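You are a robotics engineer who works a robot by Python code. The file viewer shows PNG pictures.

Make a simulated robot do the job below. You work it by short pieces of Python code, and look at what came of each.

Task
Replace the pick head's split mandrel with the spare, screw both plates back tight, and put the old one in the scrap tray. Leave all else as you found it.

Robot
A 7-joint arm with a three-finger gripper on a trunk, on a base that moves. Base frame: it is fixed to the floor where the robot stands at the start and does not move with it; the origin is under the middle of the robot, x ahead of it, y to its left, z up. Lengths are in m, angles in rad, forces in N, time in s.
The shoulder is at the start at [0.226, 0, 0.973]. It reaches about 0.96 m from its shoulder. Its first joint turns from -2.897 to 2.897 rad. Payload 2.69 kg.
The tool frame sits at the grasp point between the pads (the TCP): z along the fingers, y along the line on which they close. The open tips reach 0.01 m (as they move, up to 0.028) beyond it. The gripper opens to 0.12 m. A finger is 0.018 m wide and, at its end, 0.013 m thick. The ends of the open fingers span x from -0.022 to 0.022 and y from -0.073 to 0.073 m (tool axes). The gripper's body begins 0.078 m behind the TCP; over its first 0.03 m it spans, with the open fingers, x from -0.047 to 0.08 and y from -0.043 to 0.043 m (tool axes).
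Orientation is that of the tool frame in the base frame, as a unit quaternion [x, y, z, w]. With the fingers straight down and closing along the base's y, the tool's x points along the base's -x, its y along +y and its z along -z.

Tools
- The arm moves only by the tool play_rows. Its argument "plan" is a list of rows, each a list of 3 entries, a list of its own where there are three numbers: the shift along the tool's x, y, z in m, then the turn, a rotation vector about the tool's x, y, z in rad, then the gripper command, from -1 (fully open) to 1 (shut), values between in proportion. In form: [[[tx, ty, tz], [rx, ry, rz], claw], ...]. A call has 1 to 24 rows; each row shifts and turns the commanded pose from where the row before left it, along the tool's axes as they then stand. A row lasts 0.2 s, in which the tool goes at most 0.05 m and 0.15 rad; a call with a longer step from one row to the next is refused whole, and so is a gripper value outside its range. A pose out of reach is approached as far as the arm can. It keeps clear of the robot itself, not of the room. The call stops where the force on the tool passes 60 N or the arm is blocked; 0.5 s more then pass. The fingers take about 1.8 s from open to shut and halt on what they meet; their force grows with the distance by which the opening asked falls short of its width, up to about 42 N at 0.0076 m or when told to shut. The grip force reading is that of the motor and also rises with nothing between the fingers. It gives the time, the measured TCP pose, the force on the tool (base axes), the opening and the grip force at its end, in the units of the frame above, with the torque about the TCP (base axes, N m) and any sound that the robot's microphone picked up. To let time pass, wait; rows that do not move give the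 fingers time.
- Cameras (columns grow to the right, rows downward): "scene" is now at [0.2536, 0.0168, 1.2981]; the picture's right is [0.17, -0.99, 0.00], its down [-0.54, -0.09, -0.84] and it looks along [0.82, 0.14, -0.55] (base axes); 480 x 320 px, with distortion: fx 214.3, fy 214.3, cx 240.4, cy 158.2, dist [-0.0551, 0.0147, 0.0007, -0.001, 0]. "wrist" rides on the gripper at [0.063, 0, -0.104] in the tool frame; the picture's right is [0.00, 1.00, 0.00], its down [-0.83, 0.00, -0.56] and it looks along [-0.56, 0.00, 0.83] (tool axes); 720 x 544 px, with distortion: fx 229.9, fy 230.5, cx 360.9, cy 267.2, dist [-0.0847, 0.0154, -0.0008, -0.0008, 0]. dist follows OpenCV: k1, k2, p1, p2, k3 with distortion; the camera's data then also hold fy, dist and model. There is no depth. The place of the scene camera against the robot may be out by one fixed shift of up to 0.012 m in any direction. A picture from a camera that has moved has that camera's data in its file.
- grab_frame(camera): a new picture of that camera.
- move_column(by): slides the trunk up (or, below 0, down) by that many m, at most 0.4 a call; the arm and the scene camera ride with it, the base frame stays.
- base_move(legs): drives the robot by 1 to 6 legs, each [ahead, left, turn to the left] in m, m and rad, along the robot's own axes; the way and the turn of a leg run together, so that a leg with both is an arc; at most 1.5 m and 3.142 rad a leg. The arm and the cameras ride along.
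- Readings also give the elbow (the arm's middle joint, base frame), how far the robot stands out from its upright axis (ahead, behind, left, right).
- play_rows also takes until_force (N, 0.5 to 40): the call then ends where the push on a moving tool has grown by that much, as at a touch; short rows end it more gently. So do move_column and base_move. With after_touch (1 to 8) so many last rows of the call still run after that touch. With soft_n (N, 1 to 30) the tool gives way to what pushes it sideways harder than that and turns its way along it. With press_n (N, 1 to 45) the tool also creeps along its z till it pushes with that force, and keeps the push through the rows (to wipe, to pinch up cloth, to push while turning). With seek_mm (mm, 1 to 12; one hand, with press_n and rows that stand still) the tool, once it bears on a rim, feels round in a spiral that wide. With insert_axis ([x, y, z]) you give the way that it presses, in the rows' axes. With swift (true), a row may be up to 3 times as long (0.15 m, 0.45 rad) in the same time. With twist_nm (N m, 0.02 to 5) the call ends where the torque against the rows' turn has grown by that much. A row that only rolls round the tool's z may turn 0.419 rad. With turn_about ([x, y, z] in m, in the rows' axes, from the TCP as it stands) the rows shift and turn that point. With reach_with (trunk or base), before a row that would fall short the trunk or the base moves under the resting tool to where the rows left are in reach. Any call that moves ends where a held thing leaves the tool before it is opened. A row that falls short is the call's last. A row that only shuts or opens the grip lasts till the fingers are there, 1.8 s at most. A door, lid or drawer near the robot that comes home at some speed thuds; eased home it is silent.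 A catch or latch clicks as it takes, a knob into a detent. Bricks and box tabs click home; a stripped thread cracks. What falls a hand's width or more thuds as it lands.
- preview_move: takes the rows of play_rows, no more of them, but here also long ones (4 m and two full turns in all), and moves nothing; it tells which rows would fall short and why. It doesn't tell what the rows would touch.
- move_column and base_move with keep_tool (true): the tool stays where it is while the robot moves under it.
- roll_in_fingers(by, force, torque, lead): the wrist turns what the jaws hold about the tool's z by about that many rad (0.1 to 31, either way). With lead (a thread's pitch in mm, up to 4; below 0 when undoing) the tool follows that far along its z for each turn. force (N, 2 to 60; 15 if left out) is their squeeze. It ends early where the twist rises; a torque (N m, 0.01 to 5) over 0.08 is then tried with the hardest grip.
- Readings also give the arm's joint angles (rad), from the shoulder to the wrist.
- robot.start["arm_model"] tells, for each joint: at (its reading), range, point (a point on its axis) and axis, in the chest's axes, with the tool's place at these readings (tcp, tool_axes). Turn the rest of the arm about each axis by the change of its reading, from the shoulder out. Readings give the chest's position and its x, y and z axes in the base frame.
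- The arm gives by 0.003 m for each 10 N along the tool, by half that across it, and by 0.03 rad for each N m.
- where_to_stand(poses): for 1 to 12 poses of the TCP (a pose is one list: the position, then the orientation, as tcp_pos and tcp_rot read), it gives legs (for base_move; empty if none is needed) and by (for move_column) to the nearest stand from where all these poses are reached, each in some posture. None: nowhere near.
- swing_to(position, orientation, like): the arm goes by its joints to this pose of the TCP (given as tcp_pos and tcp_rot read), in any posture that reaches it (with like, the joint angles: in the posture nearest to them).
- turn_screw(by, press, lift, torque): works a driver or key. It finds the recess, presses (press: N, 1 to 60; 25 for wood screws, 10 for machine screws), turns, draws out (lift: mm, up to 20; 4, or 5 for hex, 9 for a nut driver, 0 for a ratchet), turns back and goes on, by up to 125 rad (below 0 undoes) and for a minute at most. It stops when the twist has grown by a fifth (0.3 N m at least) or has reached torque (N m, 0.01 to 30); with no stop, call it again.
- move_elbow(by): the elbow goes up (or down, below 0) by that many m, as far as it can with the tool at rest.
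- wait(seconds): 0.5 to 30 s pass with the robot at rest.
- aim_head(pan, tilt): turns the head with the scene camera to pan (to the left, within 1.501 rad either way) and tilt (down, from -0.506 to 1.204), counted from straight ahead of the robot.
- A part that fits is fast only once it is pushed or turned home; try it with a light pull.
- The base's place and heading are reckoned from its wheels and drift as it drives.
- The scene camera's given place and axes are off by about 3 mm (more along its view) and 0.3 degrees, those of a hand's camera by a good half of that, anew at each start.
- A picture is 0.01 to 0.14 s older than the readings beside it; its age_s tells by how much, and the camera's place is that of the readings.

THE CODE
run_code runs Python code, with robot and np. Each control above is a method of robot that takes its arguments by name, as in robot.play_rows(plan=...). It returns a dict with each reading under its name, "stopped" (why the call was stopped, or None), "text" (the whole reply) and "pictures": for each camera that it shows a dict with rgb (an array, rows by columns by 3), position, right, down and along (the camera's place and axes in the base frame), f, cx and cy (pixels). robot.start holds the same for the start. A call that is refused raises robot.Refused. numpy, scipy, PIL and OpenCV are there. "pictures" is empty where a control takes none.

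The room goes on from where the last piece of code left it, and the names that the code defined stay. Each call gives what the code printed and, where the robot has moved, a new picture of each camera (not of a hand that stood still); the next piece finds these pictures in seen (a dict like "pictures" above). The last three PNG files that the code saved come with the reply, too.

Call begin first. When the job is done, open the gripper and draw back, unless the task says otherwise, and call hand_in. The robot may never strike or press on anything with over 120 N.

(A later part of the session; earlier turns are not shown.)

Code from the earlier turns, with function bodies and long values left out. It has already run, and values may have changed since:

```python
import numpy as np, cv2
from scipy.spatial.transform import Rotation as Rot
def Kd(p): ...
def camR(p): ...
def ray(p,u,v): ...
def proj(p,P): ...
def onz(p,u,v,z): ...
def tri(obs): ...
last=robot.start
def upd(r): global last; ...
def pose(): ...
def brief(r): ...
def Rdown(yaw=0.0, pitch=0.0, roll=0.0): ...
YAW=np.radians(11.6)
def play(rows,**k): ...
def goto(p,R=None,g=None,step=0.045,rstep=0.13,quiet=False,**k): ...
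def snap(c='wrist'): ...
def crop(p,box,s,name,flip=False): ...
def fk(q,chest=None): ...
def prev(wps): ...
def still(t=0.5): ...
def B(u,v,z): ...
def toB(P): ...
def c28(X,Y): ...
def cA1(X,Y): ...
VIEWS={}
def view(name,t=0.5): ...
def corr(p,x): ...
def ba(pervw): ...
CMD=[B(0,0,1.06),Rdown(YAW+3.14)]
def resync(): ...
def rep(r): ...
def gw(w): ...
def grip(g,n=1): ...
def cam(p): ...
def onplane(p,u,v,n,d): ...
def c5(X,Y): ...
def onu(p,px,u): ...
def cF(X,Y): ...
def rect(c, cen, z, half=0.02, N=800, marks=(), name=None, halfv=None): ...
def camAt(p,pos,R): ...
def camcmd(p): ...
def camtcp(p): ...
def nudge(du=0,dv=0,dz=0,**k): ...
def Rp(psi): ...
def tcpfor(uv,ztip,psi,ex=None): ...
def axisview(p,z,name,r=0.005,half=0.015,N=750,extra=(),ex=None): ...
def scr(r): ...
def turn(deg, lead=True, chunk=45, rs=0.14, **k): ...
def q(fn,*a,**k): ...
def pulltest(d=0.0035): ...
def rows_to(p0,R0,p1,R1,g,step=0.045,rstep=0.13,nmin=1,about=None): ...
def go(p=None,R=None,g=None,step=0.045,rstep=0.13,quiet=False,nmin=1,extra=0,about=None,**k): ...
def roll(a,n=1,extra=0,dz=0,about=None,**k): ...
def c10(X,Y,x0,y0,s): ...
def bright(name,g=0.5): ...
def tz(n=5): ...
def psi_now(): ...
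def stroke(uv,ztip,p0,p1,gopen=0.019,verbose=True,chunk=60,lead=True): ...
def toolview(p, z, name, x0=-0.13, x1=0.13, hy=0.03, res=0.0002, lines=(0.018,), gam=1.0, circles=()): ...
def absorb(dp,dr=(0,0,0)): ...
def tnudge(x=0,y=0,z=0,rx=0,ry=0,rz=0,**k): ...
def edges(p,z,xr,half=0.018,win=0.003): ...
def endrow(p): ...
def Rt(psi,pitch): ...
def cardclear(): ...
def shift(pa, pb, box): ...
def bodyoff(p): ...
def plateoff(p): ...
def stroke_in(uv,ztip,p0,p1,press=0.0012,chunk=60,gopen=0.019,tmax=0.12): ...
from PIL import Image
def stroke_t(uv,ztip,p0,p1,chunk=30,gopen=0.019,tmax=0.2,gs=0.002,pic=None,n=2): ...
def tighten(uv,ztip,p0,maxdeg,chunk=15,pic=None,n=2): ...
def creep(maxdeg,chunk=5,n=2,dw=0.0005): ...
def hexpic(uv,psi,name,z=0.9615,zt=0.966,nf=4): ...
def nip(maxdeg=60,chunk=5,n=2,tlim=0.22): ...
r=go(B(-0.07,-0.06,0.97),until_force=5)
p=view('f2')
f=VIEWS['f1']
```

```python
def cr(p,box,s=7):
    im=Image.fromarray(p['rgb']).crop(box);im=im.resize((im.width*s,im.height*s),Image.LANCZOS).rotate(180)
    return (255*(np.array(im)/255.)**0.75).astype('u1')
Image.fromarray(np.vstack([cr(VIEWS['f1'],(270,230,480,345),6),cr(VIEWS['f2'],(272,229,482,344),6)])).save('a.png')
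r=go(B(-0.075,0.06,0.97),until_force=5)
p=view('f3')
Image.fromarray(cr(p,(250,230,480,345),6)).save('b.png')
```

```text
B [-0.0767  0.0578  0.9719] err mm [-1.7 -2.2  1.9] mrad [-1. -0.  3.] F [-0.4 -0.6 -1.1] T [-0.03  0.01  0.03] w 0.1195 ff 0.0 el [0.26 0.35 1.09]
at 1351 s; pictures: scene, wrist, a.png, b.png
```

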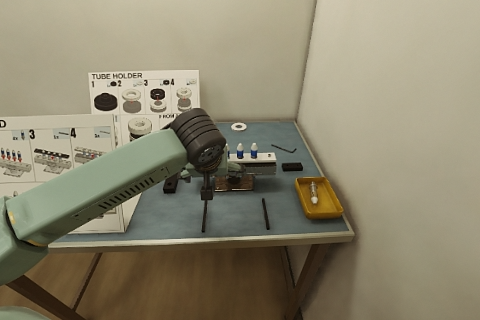

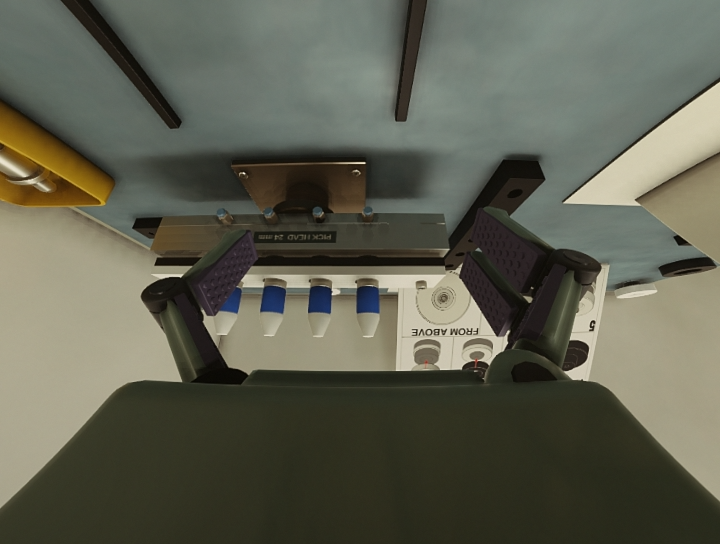

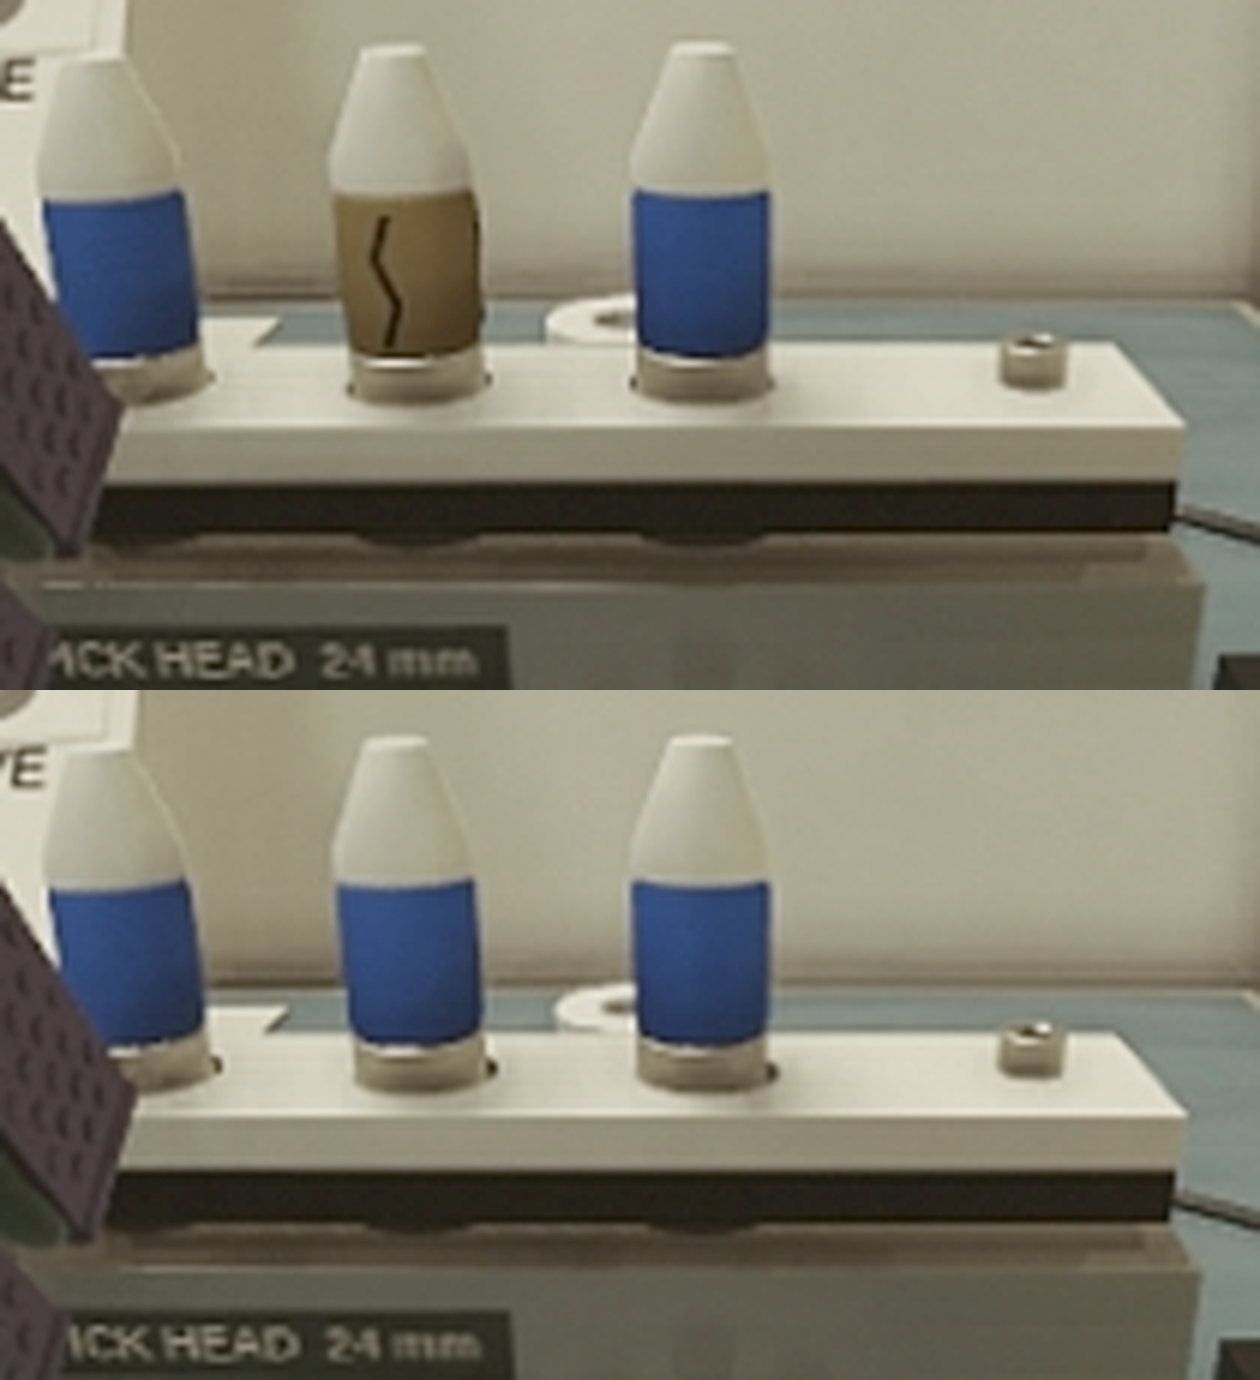

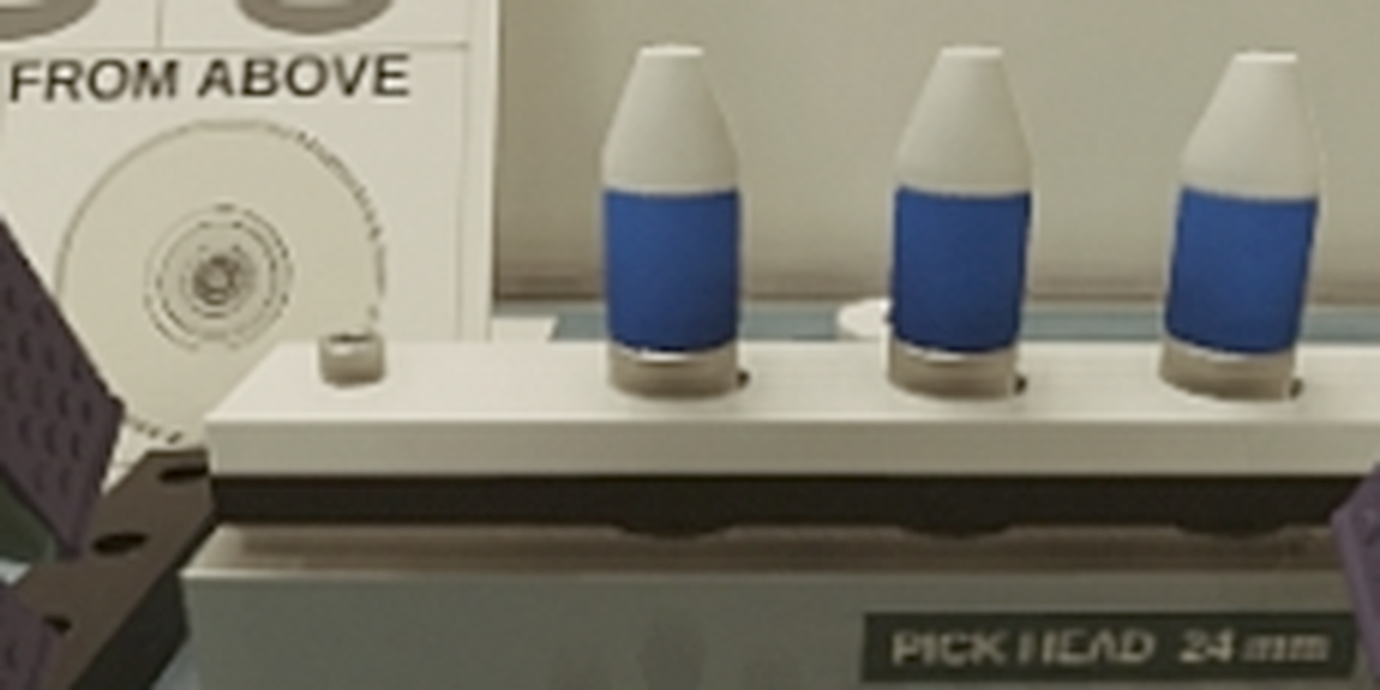

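```python
r=q(go,B(-0.11,0.0,1.0),until_force=5)
r=q(go,B(-0.14,-0.06,1.12),Rp(0))
r=go(B(-0.20,-0.08,1.16),Rp(0),g=-1)
p=view('end');s=snap('scene')
Image.fromarray(s['rgb']).resize((1440,960),Image.LANCZOS).save('a.png')
```

```text
B [-0.1982 -0.0813  1.1607] err mm [ 1.8 -1.3  0.7] mrad [ 2. -4.  6.] F [-0.5 -0.6 -0.9] T [ 0.02 -0.01 -0.04] w 0.1195 ff 0.1 el [0.37 0.25 1.24]
at 1357 s; pictures: scene, wrist, a.png
```

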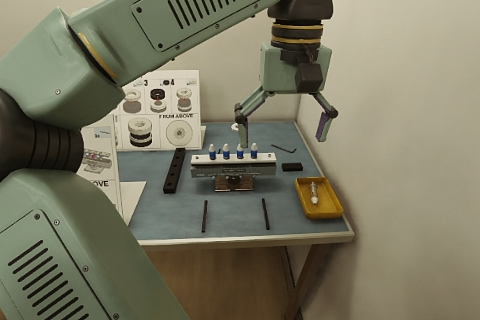

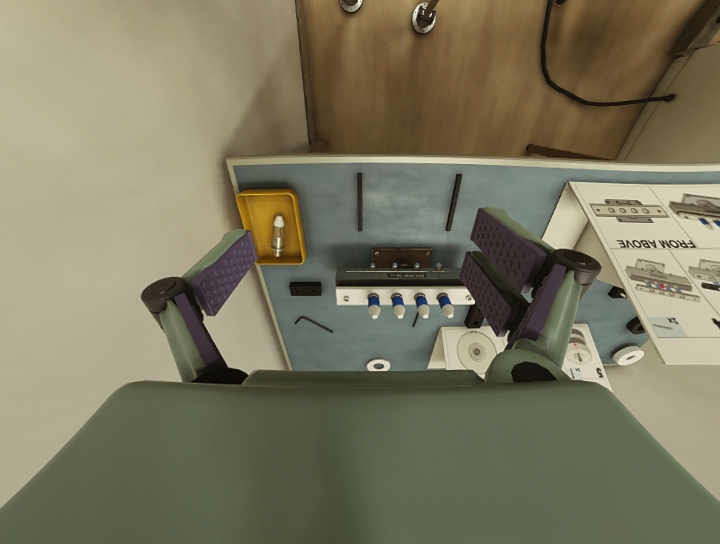

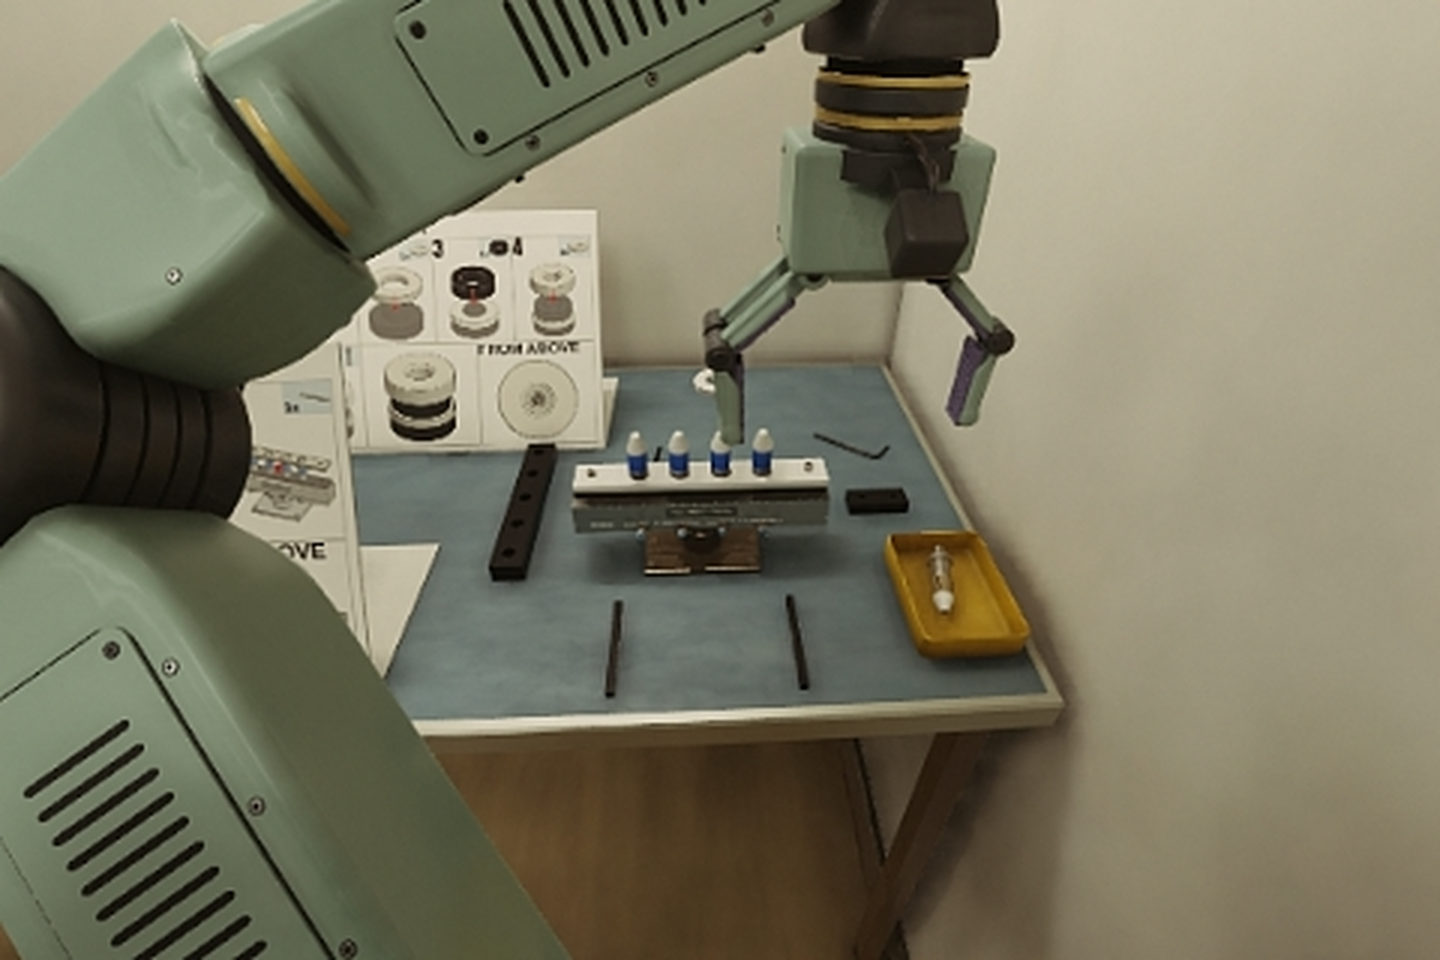

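Request:
hand_in()

```text
Handed in.
```

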